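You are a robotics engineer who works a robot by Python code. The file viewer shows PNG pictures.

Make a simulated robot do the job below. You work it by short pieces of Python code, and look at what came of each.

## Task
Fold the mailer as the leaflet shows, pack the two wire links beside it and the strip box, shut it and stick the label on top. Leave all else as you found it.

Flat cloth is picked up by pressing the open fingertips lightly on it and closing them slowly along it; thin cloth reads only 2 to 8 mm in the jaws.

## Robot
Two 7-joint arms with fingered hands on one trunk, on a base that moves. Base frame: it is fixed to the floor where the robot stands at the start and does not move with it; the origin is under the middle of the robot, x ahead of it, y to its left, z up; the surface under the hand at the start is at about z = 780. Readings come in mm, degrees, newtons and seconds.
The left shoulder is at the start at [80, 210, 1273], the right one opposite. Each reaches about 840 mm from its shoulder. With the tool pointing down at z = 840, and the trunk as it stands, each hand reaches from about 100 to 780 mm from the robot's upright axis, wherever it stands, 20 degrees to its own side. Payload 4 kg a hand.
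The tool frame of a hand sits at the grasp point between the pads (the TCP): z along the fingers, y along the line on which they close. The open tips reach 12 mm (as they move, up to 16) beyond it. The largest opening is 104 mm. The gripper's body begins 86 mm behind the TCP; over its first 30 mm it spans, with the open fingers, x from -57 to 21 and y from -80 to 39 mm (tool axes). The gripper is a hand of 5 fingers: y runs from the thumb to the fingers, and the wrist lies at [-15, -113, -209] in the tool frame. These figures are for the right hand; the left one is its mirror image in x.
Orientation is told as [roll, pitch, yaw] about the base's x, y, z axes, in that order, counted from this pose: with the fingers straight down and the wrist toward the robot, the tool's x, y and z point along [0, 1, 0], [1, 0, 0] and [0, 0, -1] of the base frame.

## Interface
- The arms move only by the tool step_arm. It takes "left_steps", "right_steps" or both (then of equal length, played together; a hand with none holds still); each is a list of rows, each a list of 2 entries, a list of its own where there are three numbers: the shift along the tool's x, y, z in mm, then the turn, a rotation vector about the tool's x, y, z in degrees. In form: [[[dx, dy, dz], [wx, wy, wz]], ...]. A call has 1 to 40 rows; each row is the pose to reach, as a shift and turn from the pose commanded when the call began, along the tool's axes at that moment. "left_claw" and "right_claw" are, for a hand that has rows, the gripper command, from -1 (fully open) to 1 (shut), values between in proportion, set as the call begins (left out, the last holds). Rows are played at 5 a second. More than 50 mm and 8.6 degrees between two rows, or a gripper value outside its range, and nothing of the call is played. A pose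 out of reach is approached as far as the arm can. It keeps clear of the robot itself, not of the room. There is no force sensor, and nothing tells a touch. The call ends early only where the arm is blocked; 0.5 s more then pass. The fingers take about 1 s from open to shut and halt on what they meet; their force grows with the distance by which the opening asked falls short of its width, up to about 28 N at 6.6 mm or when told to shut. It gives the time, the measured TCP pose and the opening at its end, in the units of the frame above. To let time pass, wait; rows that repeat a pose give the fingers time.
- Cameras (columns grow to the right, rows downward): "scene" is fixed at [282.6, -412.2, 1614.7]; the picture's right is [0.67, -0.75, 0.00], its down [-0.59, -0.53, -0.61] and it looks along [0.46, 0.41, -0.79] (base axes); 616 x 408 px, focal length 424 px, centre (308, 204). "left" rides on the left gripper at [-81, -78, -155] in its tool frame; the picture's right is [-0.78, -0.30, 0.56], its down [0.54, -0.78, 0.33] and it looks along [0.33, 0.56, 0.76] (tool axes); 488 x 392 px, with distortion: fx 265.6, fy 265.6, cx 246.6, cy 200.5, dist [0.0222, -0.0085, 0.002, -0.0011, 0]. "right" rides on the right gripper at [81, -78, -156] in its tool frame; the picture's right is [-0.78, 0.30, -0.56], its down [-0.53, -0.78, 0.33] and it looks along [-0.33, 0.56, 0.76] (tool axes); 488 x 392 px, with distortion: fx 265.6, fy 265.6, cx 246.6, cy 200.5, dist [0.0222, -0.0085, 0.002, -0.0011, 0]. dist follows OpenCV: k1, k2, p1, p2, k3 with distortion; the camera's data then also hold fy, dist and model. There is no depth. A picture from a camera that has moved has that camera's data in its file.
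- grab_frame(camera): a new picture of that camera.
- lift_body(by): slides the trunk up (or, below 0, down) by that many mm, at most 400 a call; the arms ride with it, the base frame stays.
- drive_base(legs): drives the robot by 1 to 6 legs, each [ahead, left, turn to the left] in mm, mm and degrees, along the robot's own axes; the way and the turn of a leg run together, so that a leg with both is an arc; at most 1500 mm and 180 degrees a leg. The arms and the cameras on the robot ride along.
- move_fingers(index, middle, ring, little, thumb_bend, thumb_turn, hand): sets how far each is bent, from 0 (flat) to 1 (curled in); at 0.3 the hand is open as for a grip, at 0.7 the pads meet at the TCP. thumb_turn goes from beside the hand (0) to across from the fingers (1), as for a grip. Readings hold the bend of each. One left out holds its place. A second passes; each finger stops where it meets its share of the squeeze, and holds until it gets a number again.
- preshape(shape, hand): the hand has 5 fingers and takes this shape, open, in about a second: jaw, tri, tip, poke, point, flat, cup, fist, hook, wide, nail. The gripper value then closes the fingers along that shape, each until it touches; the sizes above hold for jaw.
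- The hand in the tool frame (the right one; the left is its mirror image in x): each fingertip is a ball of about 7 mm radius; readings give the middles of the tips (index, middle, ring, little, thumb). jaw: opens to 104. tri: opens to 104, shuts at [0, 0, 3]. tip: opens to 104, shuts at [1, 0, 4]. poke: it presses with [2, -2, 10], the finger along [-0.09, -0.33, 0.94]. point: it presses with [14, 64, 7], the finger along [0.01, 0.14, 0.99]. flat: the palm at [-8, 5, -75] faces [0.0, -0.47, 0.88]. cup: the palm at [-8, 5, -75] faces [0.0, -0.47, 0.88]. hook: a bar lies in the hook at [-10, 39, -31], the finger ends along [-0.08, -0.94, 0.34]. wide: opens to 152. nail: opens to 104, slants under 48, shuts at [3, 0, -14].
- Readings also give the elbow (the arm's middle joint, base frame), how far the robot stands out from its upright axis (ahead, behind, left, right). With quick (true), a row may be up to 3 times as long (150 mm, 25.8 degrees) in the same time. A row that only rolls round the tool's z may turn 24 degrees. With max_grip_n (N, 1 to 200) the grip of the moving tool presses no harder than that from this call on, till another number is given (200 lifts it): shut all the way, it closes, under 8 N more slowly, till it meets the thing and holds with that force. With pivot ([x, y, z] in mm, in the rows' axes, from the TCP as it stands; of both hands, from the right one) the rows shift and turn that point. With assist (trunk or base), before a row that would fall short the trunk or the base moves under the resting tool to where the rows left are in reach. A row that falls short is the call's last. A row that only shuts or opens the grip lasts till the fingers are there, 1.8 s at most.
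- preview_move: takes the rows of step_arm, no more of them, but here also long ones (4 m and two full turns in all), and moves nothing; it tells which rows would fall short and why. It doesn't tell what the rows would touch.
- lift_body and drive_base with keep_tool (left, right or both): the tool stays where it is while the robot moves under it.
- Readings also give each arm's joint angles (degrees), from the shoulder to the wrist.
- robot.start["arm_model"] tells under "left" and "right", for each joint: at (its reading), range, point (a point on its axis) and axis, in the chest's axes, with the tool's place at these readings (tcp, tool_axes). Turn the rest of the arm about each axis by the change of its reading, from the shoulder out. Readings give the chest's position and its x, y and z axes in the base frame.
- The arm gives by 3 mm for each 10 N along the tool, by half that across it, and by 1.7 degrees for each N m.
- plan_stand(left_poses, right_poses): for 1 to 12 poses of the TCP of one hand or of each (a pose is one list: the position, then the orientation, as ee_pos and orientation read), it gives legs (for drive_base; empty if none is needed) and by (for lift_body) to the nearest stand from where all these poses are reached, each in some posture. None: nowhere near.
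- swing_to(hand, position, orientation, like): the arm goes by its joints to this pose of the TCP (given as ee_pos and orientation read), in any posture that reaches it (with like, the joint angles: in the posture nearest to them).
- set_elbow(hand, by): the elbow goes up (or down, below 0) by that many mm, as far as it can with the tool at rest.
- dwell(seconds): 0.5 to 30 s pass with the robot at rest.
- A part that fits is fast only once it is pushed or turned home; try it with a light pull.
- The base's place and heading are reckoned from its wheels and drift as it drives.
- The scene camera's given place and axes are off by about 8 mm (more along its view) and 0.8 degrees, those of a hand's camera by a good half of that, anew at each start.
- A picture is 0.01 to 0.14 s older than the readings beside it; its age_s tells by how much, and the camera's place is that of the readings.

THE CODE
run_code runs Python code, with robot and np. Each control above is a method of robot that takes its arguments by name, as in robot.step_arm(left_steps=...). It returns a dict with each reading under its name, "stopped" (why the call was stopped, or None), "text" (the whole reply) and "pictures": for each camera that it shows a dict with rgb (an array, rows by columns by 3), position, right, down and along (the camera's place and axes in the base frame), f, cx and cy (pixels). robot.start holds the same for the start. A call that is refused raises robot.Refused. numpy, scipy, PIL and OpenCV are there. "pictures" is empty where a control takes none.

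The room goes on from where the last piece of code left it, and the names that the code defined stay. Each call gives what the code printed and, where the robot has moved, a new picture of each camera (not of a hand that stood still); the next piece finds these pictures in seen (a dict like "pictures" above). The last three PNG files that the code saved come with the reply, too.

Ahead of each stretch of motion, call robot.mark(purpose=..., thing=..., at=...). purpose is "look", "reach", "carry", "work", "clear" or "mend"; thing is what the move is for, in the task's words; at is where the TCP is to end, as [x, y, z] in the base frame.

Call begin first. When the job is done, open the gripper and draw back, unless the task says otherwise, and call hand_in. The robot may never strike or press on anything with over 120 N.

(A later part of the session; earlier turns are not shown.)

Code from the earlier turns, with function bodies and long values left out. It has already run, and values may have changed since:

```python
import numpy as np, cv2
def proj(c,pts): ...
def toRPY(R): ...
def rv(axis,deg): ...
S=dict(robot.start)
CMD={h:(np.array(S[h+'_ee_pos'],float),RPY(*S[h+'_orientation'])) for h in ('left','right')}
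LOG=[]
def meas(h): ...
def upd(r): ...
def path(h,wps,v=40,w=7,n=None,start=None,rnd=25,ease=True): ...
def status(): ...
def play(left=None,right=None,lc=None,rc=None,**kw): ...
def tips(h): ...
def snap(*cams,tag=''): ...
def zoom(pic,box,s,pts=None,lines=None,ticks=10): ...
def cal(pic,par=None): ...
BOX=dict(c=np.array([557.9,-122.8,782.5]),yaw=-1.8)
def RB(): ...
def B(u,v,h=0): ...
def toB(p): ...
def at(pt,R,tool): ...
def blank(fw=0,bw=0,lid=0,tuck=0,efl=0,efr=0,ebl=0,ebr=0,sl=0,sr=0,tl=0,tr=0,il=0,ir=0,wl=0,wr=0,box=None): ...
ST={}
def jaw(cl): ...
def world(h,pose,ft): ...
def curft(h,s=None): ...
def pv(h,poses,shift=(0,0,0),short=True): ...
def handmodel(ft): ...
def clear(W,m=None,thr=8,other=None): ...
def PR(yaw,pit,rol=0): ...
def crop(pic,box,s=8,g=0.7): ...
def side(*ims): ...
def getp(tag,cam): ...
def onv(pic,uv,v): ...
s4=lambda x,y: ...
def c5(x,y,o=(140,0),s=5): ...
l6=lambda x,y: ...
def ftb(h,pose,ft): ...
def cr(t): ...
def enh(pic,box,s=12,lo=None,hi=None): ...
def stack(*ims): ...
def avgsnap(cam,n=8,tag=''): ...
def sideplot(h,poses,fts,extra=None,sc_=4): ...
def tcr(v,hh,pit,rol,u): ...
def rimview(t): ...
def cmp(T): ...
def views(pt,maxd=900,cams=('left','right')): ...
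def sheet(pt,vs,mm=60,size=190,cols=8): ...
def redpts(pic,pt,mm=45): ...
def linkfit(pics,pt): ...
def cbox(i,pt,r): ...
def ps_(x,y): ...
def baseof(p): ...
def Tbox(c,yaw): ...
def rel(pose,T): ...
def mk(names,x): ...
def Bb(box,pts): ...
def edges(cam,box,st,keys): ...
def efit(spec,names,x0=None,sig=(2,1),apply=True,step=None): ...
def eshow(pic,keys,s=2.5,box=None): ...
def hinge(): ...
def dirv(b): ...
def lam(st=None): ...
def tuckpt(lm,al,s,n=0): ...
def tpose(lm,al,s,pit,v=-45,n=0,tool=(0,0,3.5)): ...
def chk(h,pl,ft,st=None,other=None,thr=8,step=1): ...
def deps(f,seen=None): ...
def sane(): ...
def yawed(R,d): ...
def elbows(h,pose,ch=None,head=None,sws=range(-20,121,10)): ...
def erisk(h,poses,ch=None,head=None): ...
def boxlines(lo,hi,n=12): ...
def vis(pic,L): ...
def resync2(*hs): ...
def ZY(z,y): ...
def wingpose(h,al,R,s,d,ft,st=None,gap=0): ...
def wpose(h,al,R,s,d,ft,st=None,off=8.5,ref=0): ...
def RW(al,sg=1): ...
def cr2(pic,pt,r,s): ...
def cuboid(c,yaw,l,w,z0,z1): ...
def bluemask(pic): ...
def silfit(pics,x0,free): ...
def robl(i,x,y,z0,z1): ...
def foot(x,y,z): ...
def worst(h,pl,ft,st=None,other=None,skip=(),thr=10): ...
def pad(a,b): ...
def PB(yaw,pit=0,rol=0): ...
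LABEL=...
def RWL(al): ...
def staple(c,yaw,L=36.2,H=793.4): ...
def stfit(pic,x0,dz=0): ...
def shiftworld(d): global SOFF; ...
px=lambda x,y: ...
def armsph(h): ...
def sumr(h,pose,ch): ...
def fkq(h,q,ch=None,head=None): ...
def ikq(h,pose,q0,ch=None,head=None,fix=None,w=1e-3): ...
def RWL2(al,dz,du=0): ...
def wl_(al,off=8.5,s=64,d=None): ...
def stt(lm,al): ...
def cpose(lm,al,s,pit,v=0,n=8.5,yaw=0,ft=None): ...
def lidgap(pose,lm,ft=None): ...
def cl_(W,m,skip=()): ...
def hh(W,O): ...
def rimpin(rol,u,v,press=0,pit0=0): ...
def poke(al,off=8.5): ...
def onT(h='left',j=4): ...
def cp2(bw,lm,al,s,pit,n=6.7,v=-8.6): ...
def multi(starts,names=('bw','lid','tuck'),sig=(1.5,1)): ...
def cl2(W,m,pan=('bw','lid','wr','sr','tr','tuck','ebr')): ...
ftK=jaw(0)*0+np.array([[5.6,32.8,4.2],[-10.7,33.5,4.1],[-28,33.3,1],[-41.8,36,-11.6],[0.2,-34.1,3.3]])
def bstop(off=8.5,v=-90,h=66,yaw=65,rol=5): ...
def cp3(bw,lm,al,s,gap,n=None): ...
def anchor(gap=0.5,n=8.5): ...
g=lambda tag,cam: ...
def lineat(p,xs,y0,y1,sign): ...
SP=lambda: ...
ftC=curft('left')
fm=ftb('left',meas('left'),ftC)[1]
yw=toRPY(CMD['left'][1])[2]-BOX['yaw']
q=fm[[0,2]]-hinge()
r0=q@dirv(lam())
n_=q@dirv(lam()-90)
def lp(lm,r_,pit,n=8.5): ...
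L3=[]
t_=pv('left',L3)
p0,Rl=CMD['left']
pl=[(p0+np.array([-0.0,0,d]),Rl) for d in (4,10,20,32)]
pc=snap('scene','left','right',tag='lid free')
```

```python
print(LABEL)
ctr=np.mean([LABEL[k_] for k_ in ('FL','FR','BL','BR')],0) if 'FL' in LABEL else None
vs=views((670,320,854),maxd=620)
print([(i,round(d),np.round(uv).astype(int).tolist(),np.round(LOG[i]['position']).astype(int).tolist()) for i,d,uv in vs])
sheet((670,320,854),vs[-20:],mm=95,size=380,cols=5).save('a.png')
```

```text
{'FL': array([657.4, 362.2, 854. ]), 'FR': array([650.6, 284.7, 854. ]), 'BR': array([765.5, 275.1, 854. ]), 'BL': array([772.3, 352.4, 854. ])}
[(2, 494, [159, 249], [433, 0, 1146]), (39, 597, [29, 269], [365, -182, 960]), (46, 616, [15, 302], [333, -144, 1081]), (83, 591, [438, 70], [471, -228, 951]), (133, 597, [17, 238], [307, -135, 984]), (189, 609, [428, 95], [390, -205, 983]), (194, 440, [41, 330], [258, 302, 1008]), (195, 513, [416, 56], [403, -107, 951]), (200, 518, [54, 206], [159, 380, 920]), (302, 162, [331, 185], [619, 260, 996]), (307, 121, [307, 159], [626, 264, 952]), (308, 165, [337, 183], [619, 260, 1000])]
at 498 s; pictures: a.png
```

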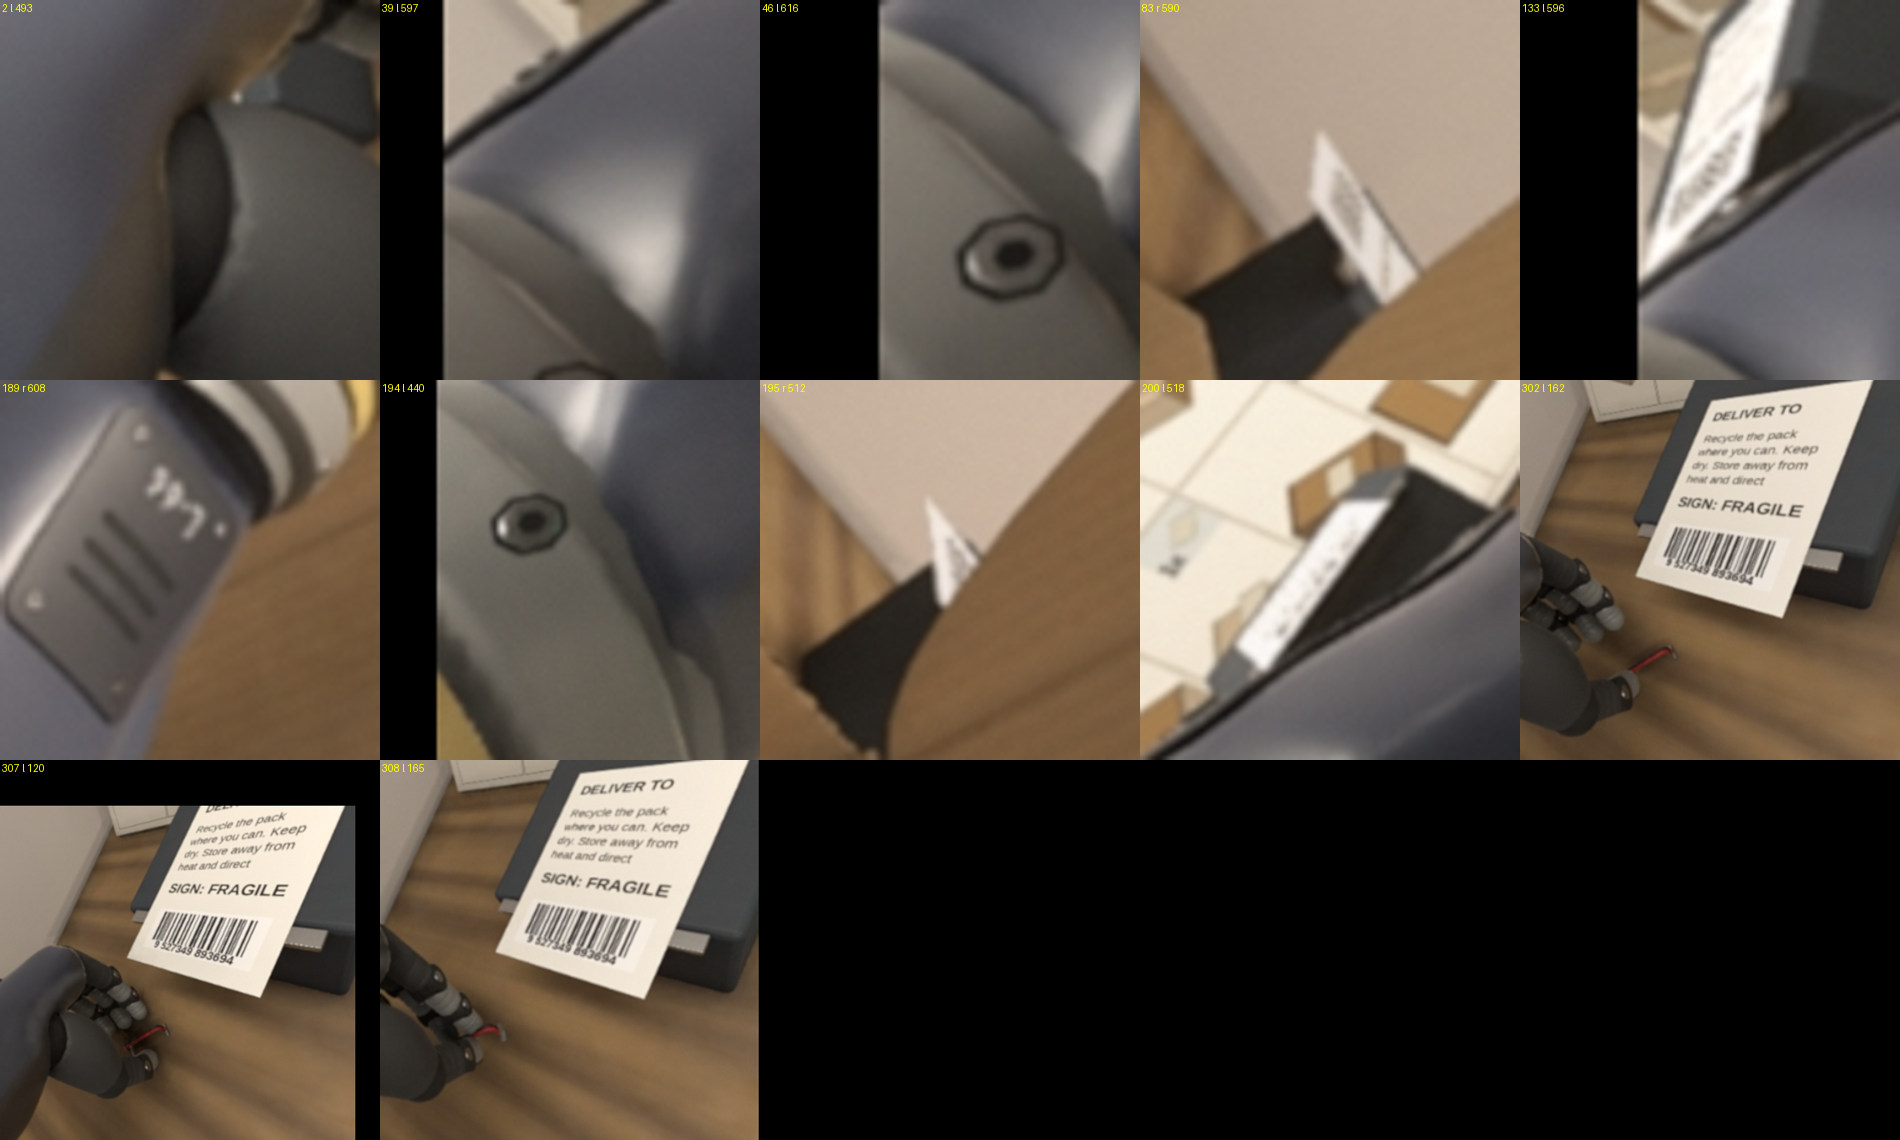

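```python
sane()
BOX['c']=np.array([732.5,-70.0,782.5]);BOX['yaw']=-12.65
ST.update(bw=88.5,fw=87,wl=93.3,wr=94.5);ST.update(stt(92,86))
ftS_=jaw(1);print(np.round(handmodel(ftS_)['thumb'][::2],1).tolist())
Lf=(LABEL['FL']+LABEL['FR'])/2;Ld=-4.8
def lgrasp(pit,dep=12,back=0,up_=0):
    R_=PR(Ld,pit,0);d=rv([0,0,1],Ld)@np.array([1.,0,0])
    return at(Lf+d*(dep-back)+np.array([0,0,up_]),R_,(1.5,-0.5,3.5))
def lplace(pit,h=24,du=0): return at(B(3-57.6+12+du,0,87.5+h),PB(0,pit,0),(1.5,-0.5,3.5))
for bx in (247,200,150):
    ch=[bx+3,-1,1330]
    print(bx,[(p_,sumr('left',lgrasp(p_),ch)) for p_ in (55,62,70)]);print('   ',[(p_,sumr('left',lplace(p_),ch)) for p_ in (45,52,60)])
for pit in (55,62,70):
    print(pit,clear(world('left',lgrasp(pit),jaw(0.5)),None,25))
for pit in (45,50,55,62):
    W=world('left',lplace(pit),ftS_);print(pit,'thumb low over lid',round((W['thumb'][:,2]-W['thumb'][:,3]).min()-870,1),clear(W,blank(**ST),15))
pre=lgrasp(62,back=55,up_=6)
wL=[(np.array([672,20,935.]),PR(-11,18,0)),(np.array([625,180,915.]),PR(-8,45,0)),(pre[0]+np.array([-6,-25,10]),PR(-5,60,0)),pre]
plL=path('left',wL,v=38,w=6.5)
print(len(plL),pv('left',plL),worst('left',plL,jaw(0.5),thr=25))
go=path('left',[lgrasp(62)],start=pre,v=30)
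car=path('left',[lgrasp(62,back=15,up_=70),(np.array([640,150,965.]),PR(-8,58,0)),lplace(55,80),lplace(50)],start=lgrasp(62),v=50,w=8)
print(len(plL+go+car),pv('left',plL[1::2]+[pre]+go+car))
```

```text
[[4.0, -24.0, -88.0, 17.0], [3.3, -25.4, -72.7, 15.7], [2.7, -26.8, -57.5, 14.3], [2.0, -28.1, -42.2, 13.0], [1.7, -25.3, -35.8, 10.6], [1.1, -19.5, -22.9, 9.7], [0.6, -13.8, -9.9, 8.9], [0.0, -8.0, 3.0, 8.0]]
247 [(55, {'-': (-20, 120, 8)}), (62, {'+': (-40, -40, 1), '-': (-20, 40, 7)}), (70, {'+': (-40, -30, 2), '-': (-10, 40, 6)})]
    [(45, {'-': (-40, 10, 6), '+': (20, 110, 10)}), (52, {'-': (-30, 10, 5), '+': (20, 110, 10)}), (60, {'-': (-30, 10, 5), '+': (10, 100, 10)})]
200 [(55, {'+': (-40, -30, 2), '-': (-20, 120, 7)}), (62, {'+': (-40, -20, 3), '-': (-10, 30, 5)}), (70, {'+': (-40, 0, 5), '-': (10, 30, 3)})]
    [(45, {'-': (-30, -10, 3), '+': (0, 110, 12)}), (52, {'-': (-30, -10, 3), '+': (0, 110, 12)}), (60, {'-': (-20, -10, 2), '+': (0, 110, 13)})]
150 [(55, {'+': (-40, 0, 5), '-': (-10, 30, 4)}), (62, {'+': (-40, 0, 6), '-': (10, 20, 2)}), (70, {'+': (-40, 60, 7), '-': (20, 20, 1)})]
    [(45, {'-': (-30, -10, 3), '+': (-10, 120, 14)}), (52, {'-': (-20, -10, 2), '+': (-10, 120, 14)}), (60, {'-': (-20, -20, 1), '+': (-10, 120, 14)})]
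55 index-STAND 8, index-LABEL 4, middle-STAND 8, middle-LABEL 4, ring-STAND 11, ring-LABEL 7, little-STAND 22, little-LABEL 15, thumb-STAND 18, thumb-LABEL 2
62 index-STAND 10, index-LABEL 5, middle-STAND 9, middle-LABEL 5, ring-STAND 12, ring-LABEL 8, little-STAND 23, little-LABEL 15, thumb-STAND 16, thumb-LABEL 4
70 index-STAND 12, index-LABEL 6, middle-STAND 11, middle-LABEL 6, ring-STAND 14, ring-LABEL 8, little-STAND 24, little-LABEL 14, thumb-STAND 14, thumb-LABEL 7, wrist-TABLE3 -4
45 thumb low over lid 11.1 thumb-lid 13
50 thumb low over lid 10.6 thumb-lid 13
55 thumb low over lid 10.1 thumb-lid 12
62 thumb low over lid 8.1 thumb-fw 10, thumb-lid 12, thumb-tuck 13
14 every row is in reach {'middle-LABEL': (24.0, 13), 'index-LABEL': (25.0, 13)}
30 every row is in reach
at 498 s; pictures: scene
```

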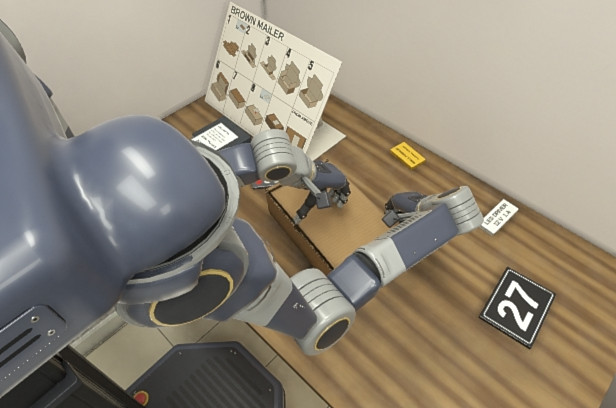

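```python
pr0,Rr0=CMD['right']
waitR=(B(55,-125,150),PB(20,12,20))
plR=path('right',[(pr0+RB()@np.array([8,-3,20]),Rr0),(pr0+RB()@np.array([4,-4,62]),PB(55,2,8)),waitR],v=20,w=5)
t1=pv('right',plR);print(len(plR),t1,worst('right',plR[1:],ftK,thr=15),erisk('right',plR))
print(worst('left',plL[:5],[curft('left')]*2+[jaw(0.2)]*3,thr=25))
if 'every row is in reach' in t1:
    robot.mark(purpose='reach',thing='label',at=np.round(lgrasp(62)[0],1).tolist())
    ok=play(left=plL,right=plR,lc=0.45)
    status(); print(S['left_fingertips'])
    pc=snap('scene','left','right',tag='pre label')
    Lc=np.array([LABEL[k_] for k_ in ('FL','FR','BR','BL','FL')])
    side(zoom(cal(pc['left']),(0,0,488,392),2,ticks=20,lines=[Lc]),eshow(pc['right'],['lid','rimR','outR','rimL','fwtop'],2,None)).save('a.png')
    side(eshow(pc['scene'],['lid','outF','outR','fwtop'],5,(240,140,420,320)),crop(pc['scene'],(240,140,420,320),5)).save('b.png')
```

```text
14 every row is in reach {'index-bw': (7.0, 0), 'index-lid': (7.0, 0), 'thumb-sr': (11.0, 0), 'thumb-tr': (11.0, 0)} (120, 'cabinet', 20, [325.0, -292.0, 1041.0])
{}
left [609.2 326.8 862.3] [ -0.  -62.1  -4.7] err [1.  1.  0.2] dang [-0.  -0.1  0.1] gap 28.1 q [-74.8, -45.3, 18.8, 61.4, -121.1, -78.6, 172.2] elb [263.8, 428.0, 1134.6]
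right [ 758.6 -203.   932.7] [ 20.2 -11.6   7.3] err [-0.2  1.   0.2] dang [ 0.1  0.4 -0. ] gap 52.5 q [17.3, 6.6, 1.3, 92.8, 39.3, -63.9, -27.3] elb [340.2, -214.5, 1029.9]
t 501.7 chest [252.1, 0.9, 1330.1] [246.9, -2.1, 0.1]
[[-6.1, 20.9, 3.7], [11.3, 21.0, 4.5], [27.0, 22.1, 1.2], [41.9, 24.1, -11.5], [-0.5, -21.8, 2.8]]
at 502 s; pictures: scene, right, left, a.png, b.png
```

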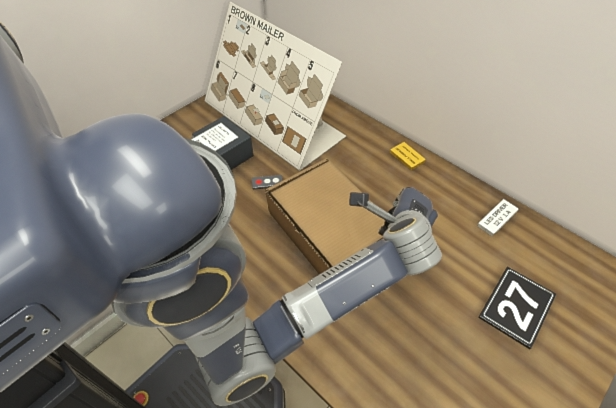

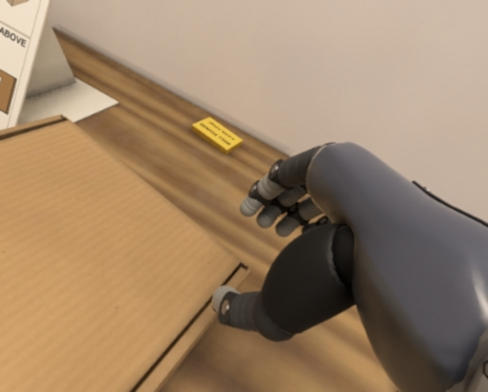

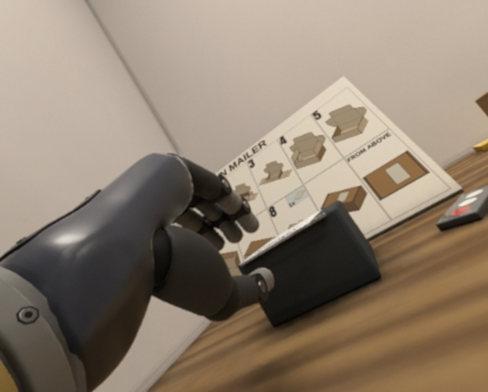

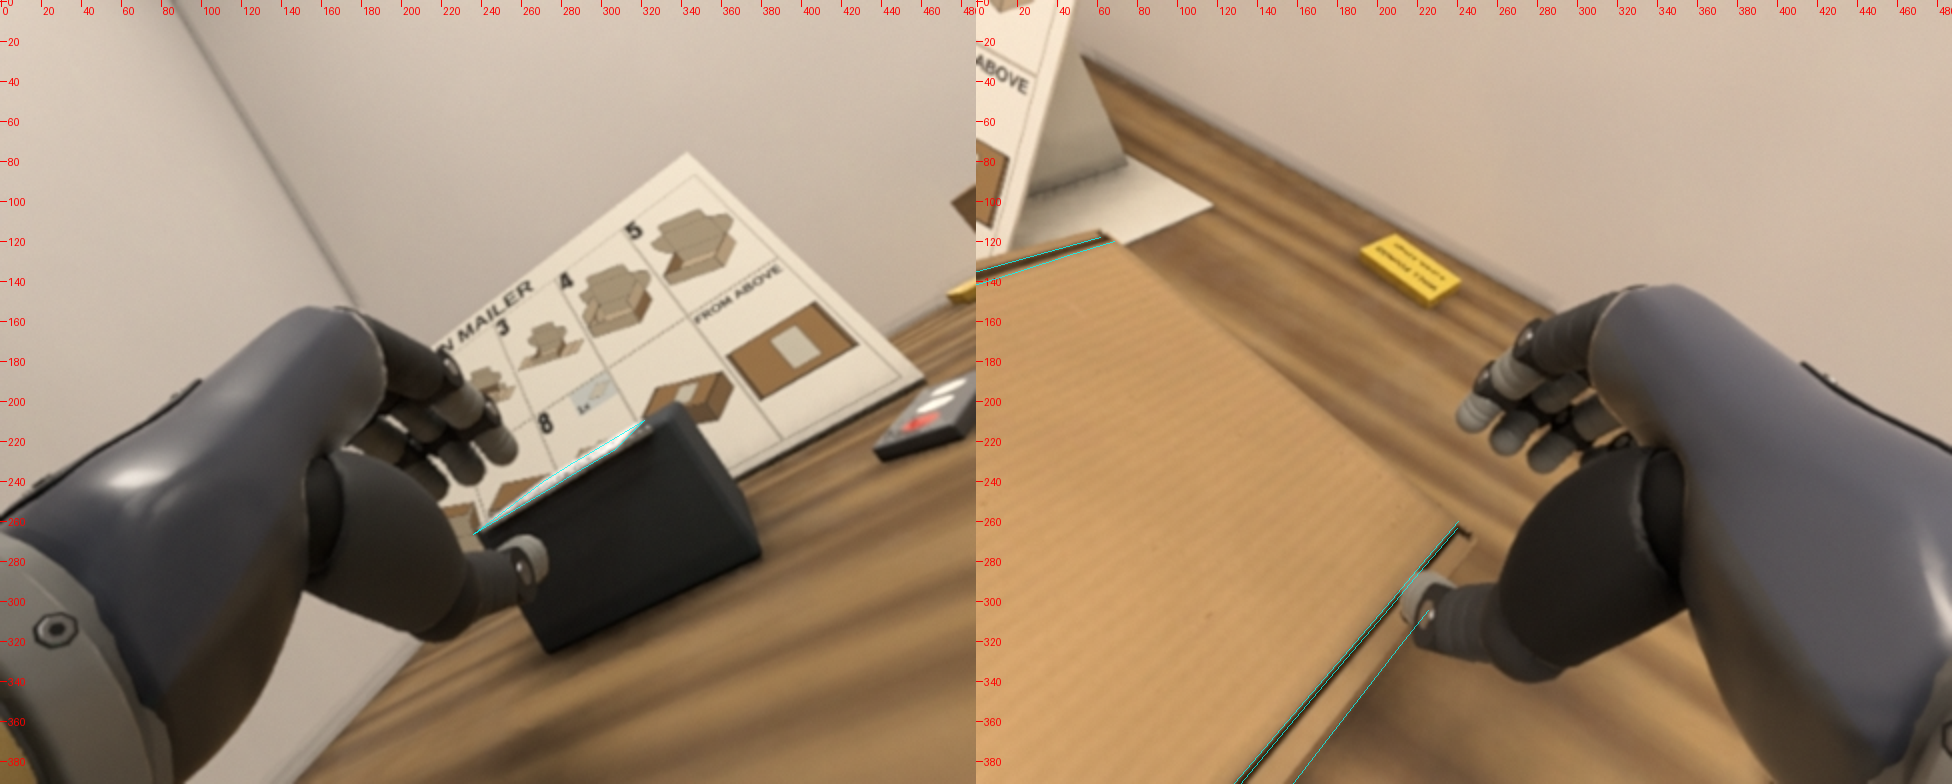

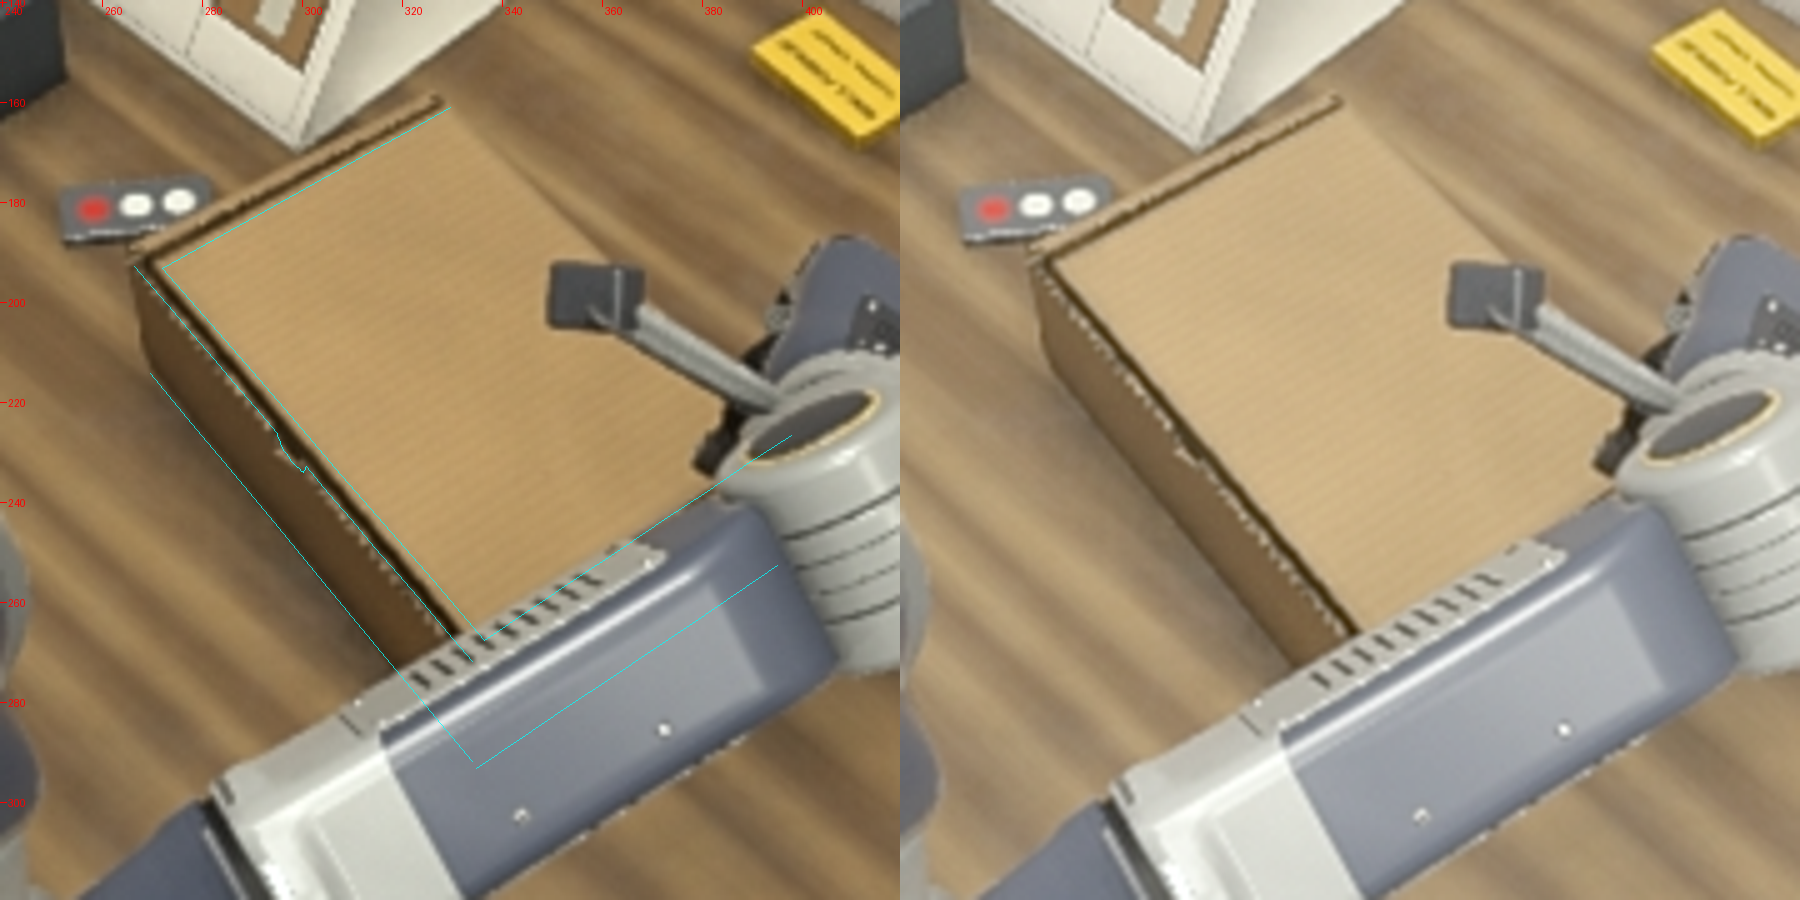

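```python
cL=cal(pc['left']);print(np.round(cL['position']),np.round(proj(cL,Lc),1))
side(zoom(cL,(225,190,345,290),8,ticks=10,lines=[Lc]),crop(pc['left'],(225,190,345,290),8)).save('a.png')
go=path('left',[lgrasp(62,back=22),lgrasp(62)],v=18)
print(len(go),pv('left',go))
car=path('left',[lgrasp(62,back=15,up_=70),(np.array([640,150,965.]),PR(-8,58,0)),lplace(55,80),lplace(55,20)],start=lgrasp(62),v=36,w=8)
print(len(go+car),pv('left',go+car))
```

```text
[428. 256. 866.] [[236.  266.8]
 [307.5 224. ]
 [321.9 209.6]
 [271.1 240.3]
 [236.  266.8]]
4 every row is in reach
22 every row is in reach
at 502 s; pictures: scene, a.png
```

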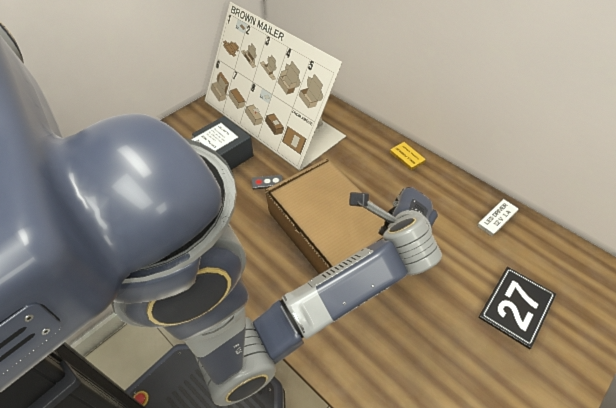

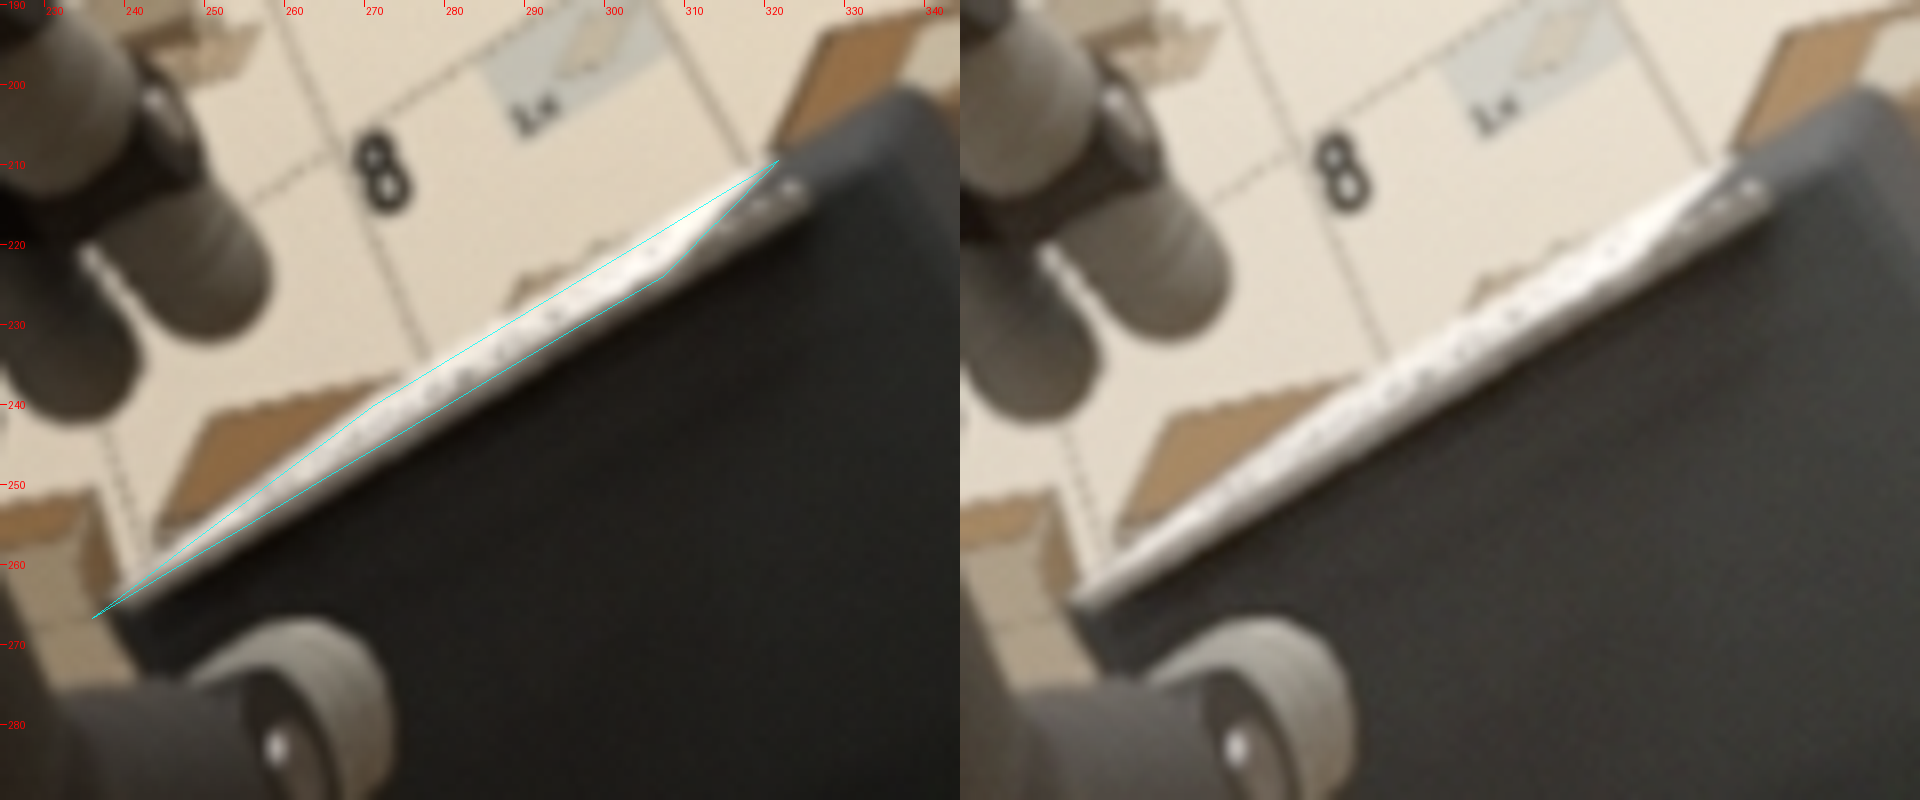

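```python
gL=lgrasp(62,dep=14,up_=0.4)
go=path('left',[lgrasp(62,back=22,up_=0.4),gL],v=16)
t_=pv('left',go);print(len(go),t_)
if 'every row is in reach' in t_:
    robot.mark(purpose='reach',thing='label',at=np.round(gL[0],1).tolist())
    ok=play(left=go)
    status(); print(np.round(tips('left'),1))
    pc=snap('left',tag='at label')
    cL=cal(pc['left'])
    side(zoom(cL,(180,170,380,330),5,ticks=10,lines=[Lc]),crop(pc['left'],(180,170,380,330),5)).save('a.png')
```

```text
5 every row is in reach
left [664.9 321.1 856.1] [  0.  -62.1  -4.8] err [-0.1  0.1 -0.4] dang [-0.  -0.1 -0. ] gap 28.1 q [-84.9, -42.0, 27.2, 57.5, -117.4, -74.5, 172.3] elb [299.2, 423.4, 1121.0]
right [ 758.6 -203.   932.7] [ 20.2 -11.6   7.3] err [-0.2  1.   0.2] dang [ 0.1  0.4 -0. ] gap 52.5 q [17.4, 6.5, 1.3, 92.8, 39.3, -63.9, -27.3] elb [340.2, -214.5, 1029.9]
t 503.8 chest [252.4, 0.8, 1330.0] [246.9, -2.1, 0.1]
[[677.4 313.9 872.8]
 [679.6 331.2 872.6]
 [678.5 347.1 875.1]
 [669.5 362.8 882.8]
 [657.2 321.2 835.5]]
at 504 s; pictures: scene, left, a.png
```

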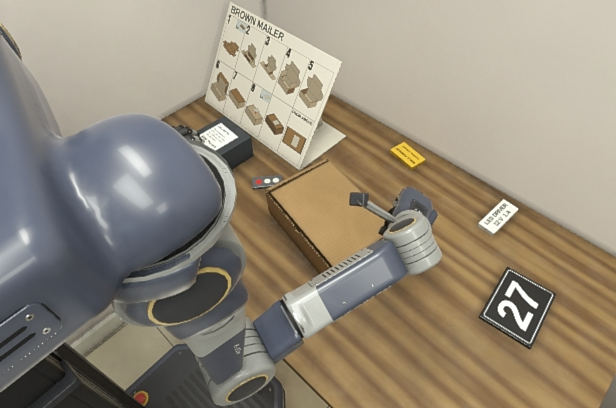

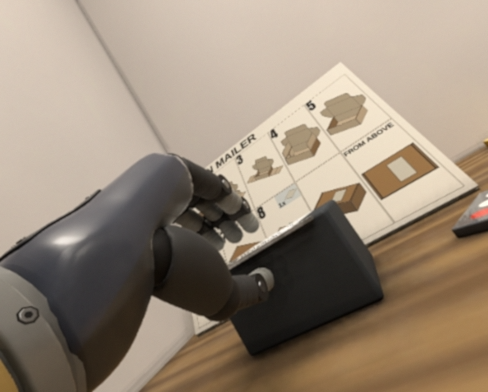

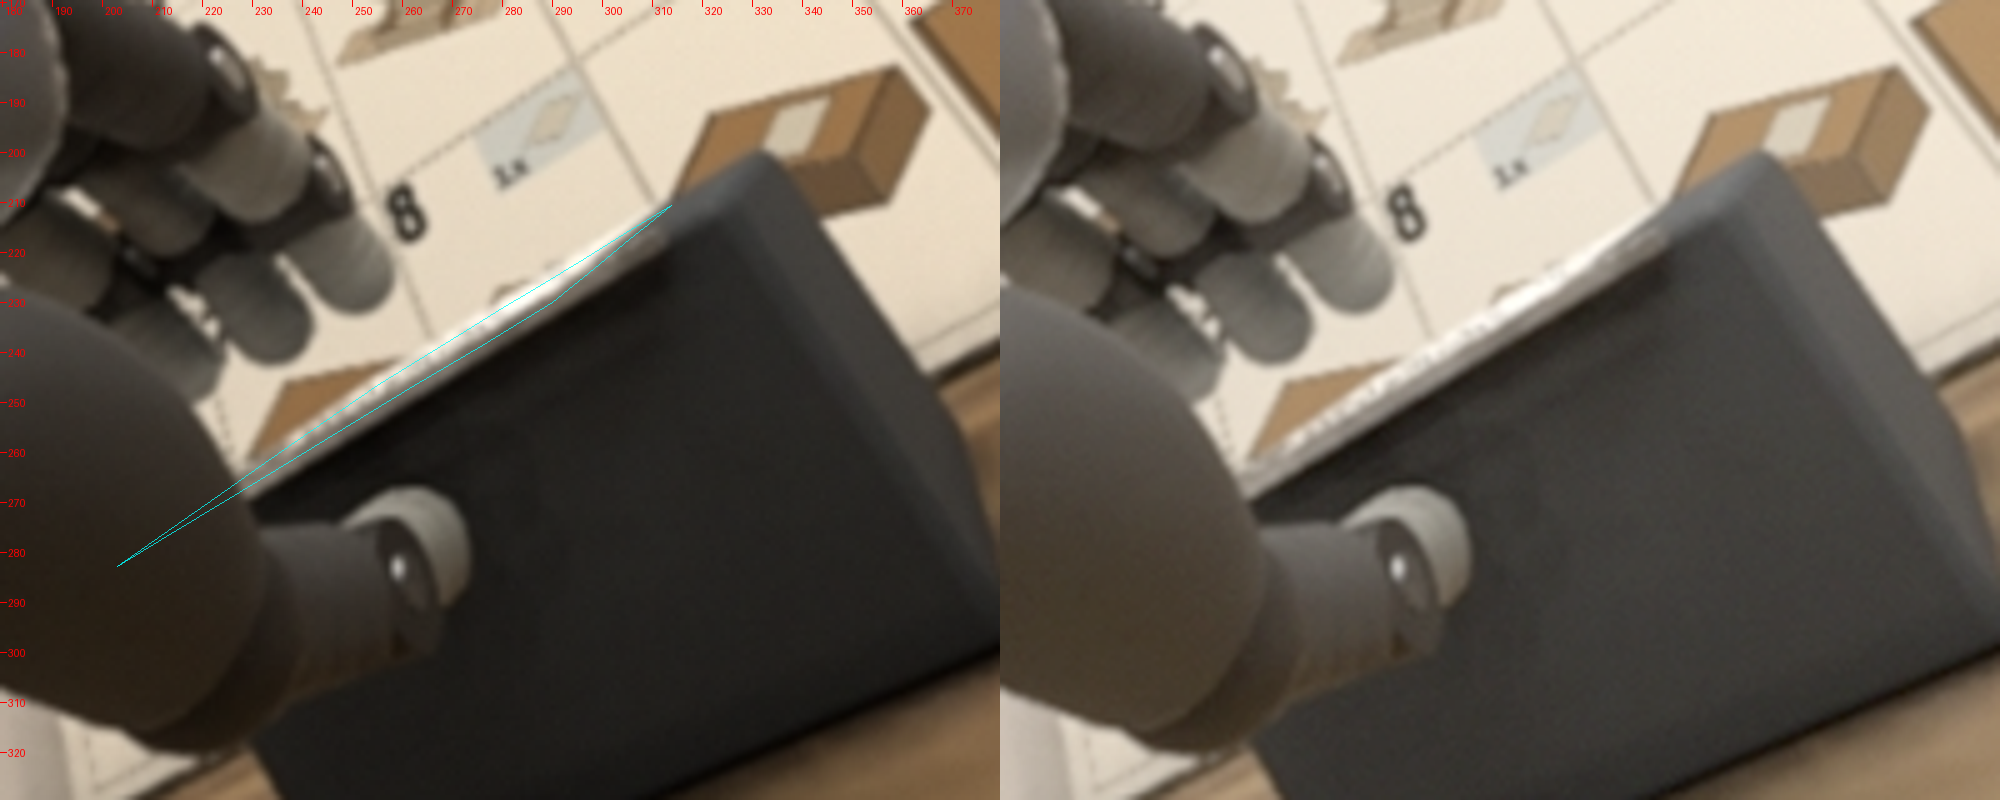

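```python
gL=(gL[0]+np.array([0,0,0.7]),gL[1])
ok=play(left=[gL]*3,lc=1,max_grip_n=7)
status(); print(np.round(tips('left'),1),S['left_fingertips'],S['left_bend'])
pc=snap('left','scene',tag='label pinched')
cL=cal(pc['left'])
side(zoom(cL,(180,170,380,330),5,ticks=10,lines=[Lc]),crop(pc['scene'],(165,105,265,185),10)).save('a.png')
```

```text
left [666.2 320.4 859. ] [  0.3 -62.4  -4.9] err [ 1.2 -0.6  1.8] dang [ 0.1 -0.4  0.2] gap 0.0 q [-84.8, -42.0, 27.3, 57.6, -117.5, -74.9, 172.2] elb [299.2, 423.4, 1121.0]
right [ 759.1 -203.7  933.2] [ 20.2 -11.6   7.3] err [0.3 0.3 0.7] dang [ 0.1  0.4 -0. ] gap 52.5 q [17.4, 6.6, 1.3, 92.8, 39.4, -64.0, -27.4] elb [340.2, -214.5, 1029.9]
t 505.9 chest [252.0, 0.4, 1330.0] [246.9, -2.1, 0.1]
[[670.6 313.1 860.8]
 [673.5 330.7 862.2]
 [669.8 348.4 861.9]
 [659.4 363.8 866.6]
 [663.6 320.5 848.8]] [[-6.9, 3.9, 3.6], [10.9, 5.8, 4.2], [28.2, 3.1, -0.1], [42.7, 1.9, -12.6], [-0.1, -10.2, 2.4]] [0.68, 0.7, 0.71, 0.72, 0.68, 1.0]
at 506 s; pictures: scene, left, a.png
```

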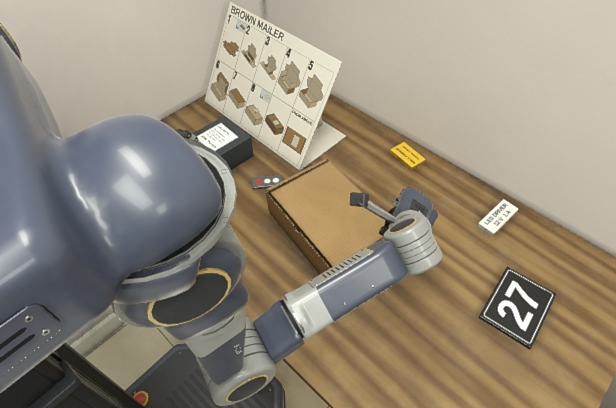

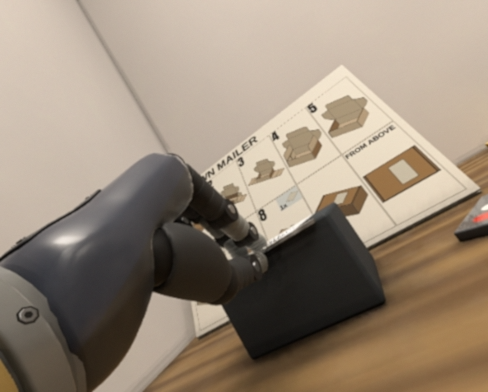

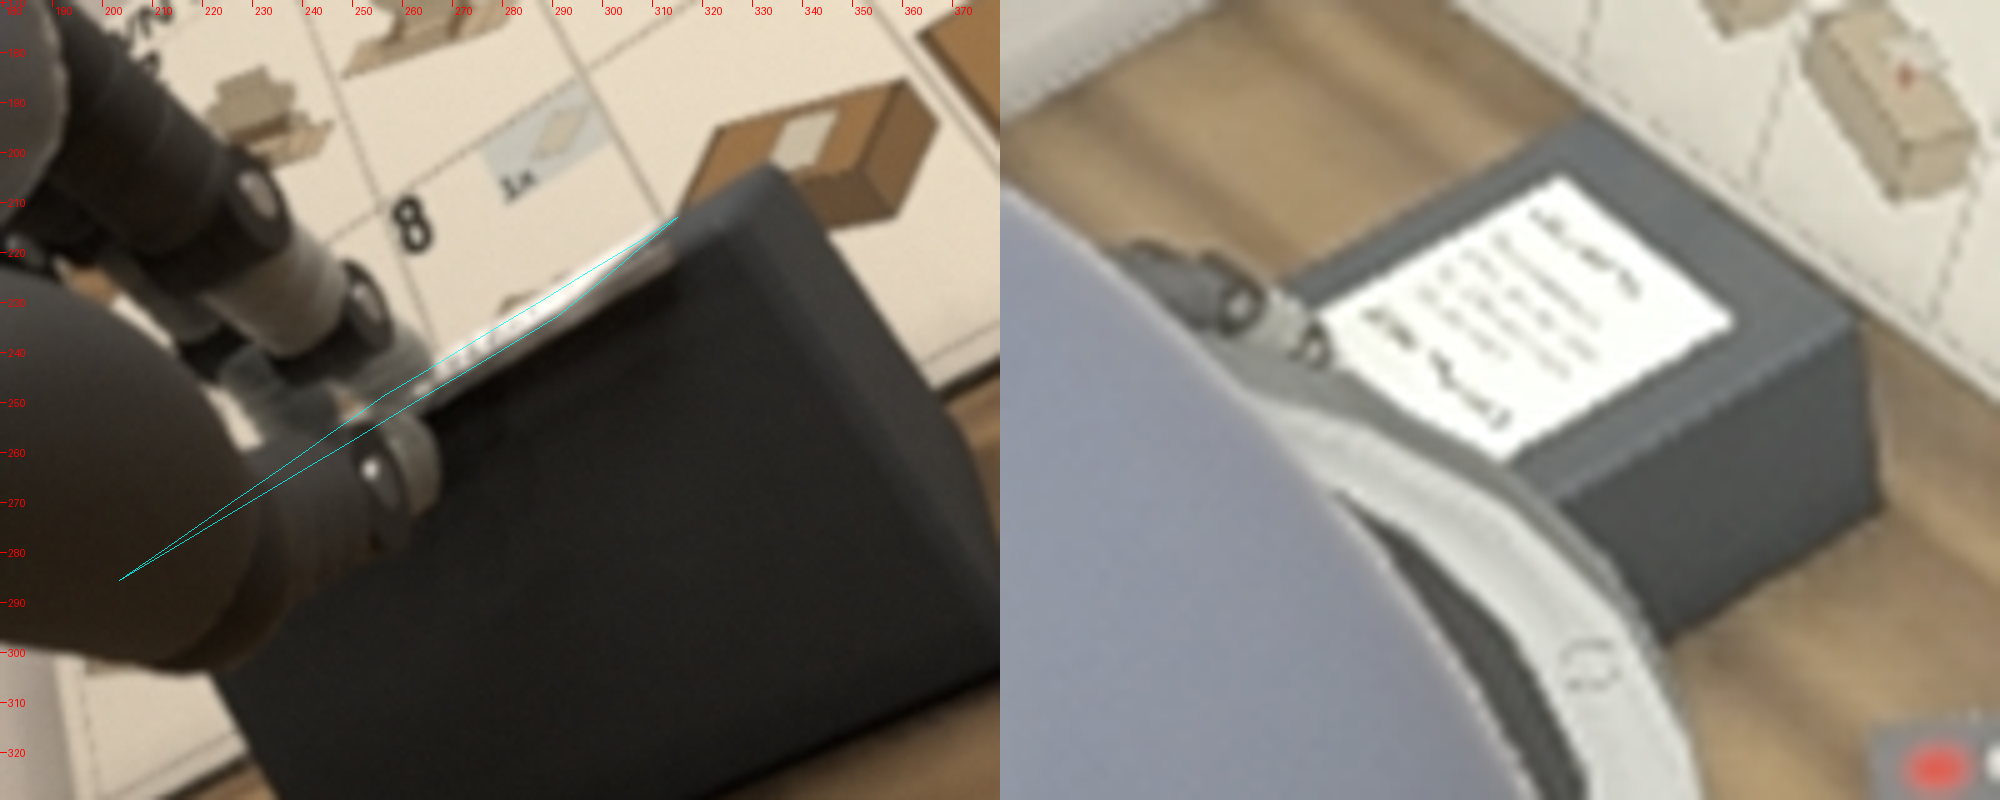

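```python
d_=rv([0,0,1],Ld)@np.array([1.,0,0])
pl=[(gL[0]-d_*a+np.array([0,0,b]),gL[1]) for a,b in ((1.5,3),(4,6),(8,11),(13,17),(18,24))]
t_=pv('left',pl);print(t_)
if 'every row is in reach' in t_:
    robot.mark(purpose='carry',thing='label',at=np.round(lplace(55,19)[0],1).tolist())
    ok=play(left=pl)
    status(); print(np.round(tips('left'),1),S['left_fingertips'],S['left_bend'])
    pc=snap('left','scene',tag='label pulled')
    cL=cal(pc['left'])
    side(zoom(cL,(180,170,380,330),5,ticks=10),crop(pc['scene'],(165,105,265,185),10)).save('a.png')
```

```text
every row is in reach
left [647.4 322.9 879.8] [  0.2 -62.1  -4.9] err [ 0.4  0.4 -1.4] dang [ 0.1 -0.1  0.1] gap 0.0 q [-80.3, -47.1, 23.4, 66.2, -116.9, -74.0, 169.3] elb [281.3, 436.7, 1139.4]
right [ 759.1 -203.3  933.2] [ 20.2 -11.6   7.3] err [0.3 0.7 0.7] dang [ 0.1  0.4 -0. ] gap 52.5 q [17.4, 6.6, 1.3, 92.8, 39.4, -64.0, -27.4] elb [340.2, -214.5, 1029.9]
t 507.4 chest [252.2, 0.8, 1330.0] [246.8, -2.1, 0.1]
[[651.8 316.1 879.7]
 [653.1 332.9 880.5]
 [651.2 350.9 881.3]
 [640.7 366.3 887.4]
 [645.3 323.5 870.2]] [[-6.4, 2.2, 4.4], [10.4, 2.9, 4.0], [28.2, 2.0, 0.6], [42.7, 1.9, -12.6], [0.4, -9.5, 2.6]] [0.7, 0.71, 0.71, 0.72, 0.69, 1.0]
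at 507 s; pictures: scene, left, a.png
```

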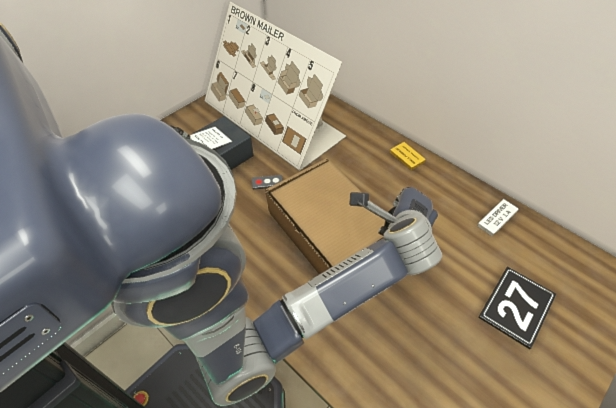

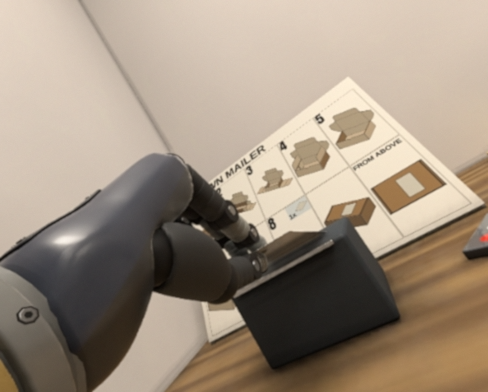

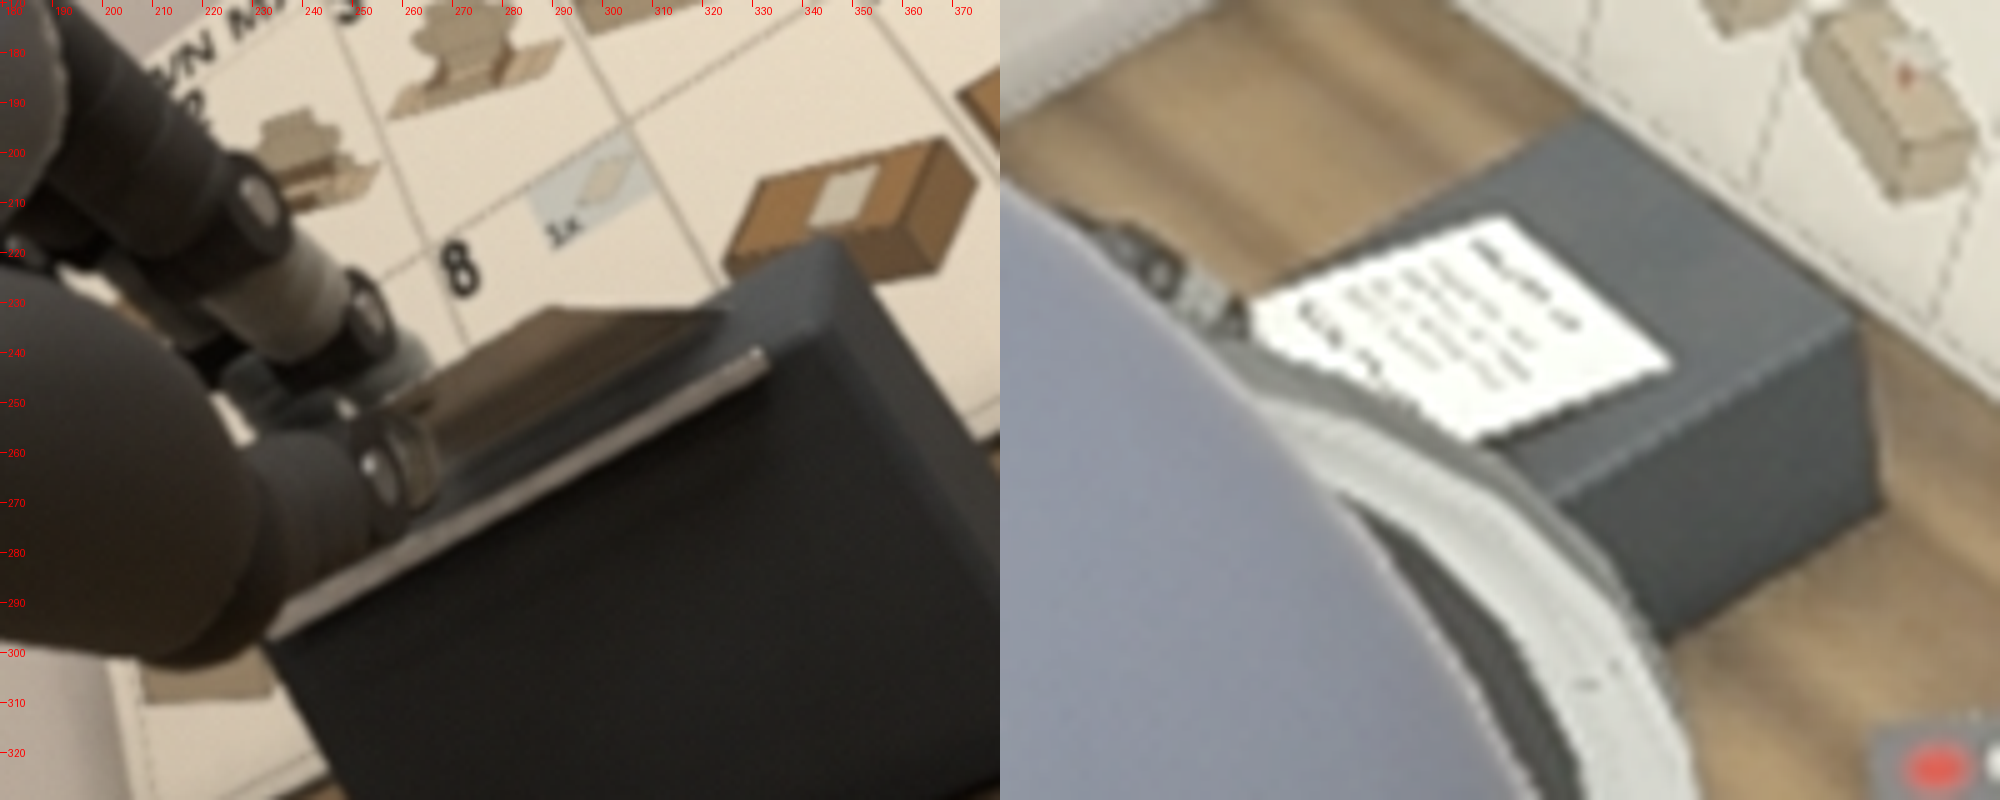

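```python
hovL=lplace(60,82)
car=path('left',[(gL[0]-d_*22+np.array([0,-4,80]),gL[1]),(np.array([648,200,968.]),PR(-7,61,0)),(np.array([668,40,966.]),PR(-11,60,0)),hovL],v=34,w=6)
t_=pv('left',car);print(len(car),t_,worst('left',car,ftS_,other=world('right',meas('right'),curft('right')),thr=25))
if 'every row is in reach' in t_:
    ok=play(left=car)
    status(); print(np.round(tips('left'),1),S['left_fingertips'],S['left_bend'])
    pc=snap('left','scene','right',tag='label over lid')
    side(zoom(cal(pc['left']),(0,0,488,392),2,ticks=20,lines=edges('left',BOX,ST,['lid','fwtop'])),eshow(pc['right'],['lid','rimR','rimL','fwtop'],2,None)).save('a.png')
    side(eshow(pc['scene'],['lid','outF','fwtop'],5,(240,140,420,320)),crop(pc['scene'],(240,140,420,320),5)).save('b.png')
```

```text
16 every row is in reach {}
left [688.4 -61.1 951.9] [  0.3 -60.1 -12.9] err [ 0.5  0.4 -2.3] dang [ 0.1 -0.1  0. ] gap 0.0 q [-77.6, -6.2, 17.2, 77.7, -112.3, -53.0, 119.2] elb [313.6, 260.9, 1032.2]
right [ 759.5 -204.2  933.9] [ 20.2 -11.6   7.3] err [ 0.7 -0.2  1.4] dang [ 0.1  0.4 -0. ] gap 52.5 q [17.4, 6.6, 1.4, 92.8, 39.4, -64.0, -27.4] elb [340.2, -214.5, 1029.9]
t 511.7 chest [251.5, -1.1, 1329.4] [246.9, -2.1, 0.1]
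[[691.8 -68.4 951.6]
 [693.2 -51.9 952.5]
 [692.6 -33.9 952.2]
 [688.  -17.3 959.9]
 [686.2 -61.8 944.2]] [[-6.4, 2.2, 4.4], [10.0, 1.8, 2.0], [27.5, -0.7, -1.7], [42.7, 1.9, -12.6], [-1.2, -7.7, 2.1]] [0.69, 0.72, 0.72, 0.72, 0.68, 1.0]
at 512 s; pictures: scene, left, a.png, b.png
```

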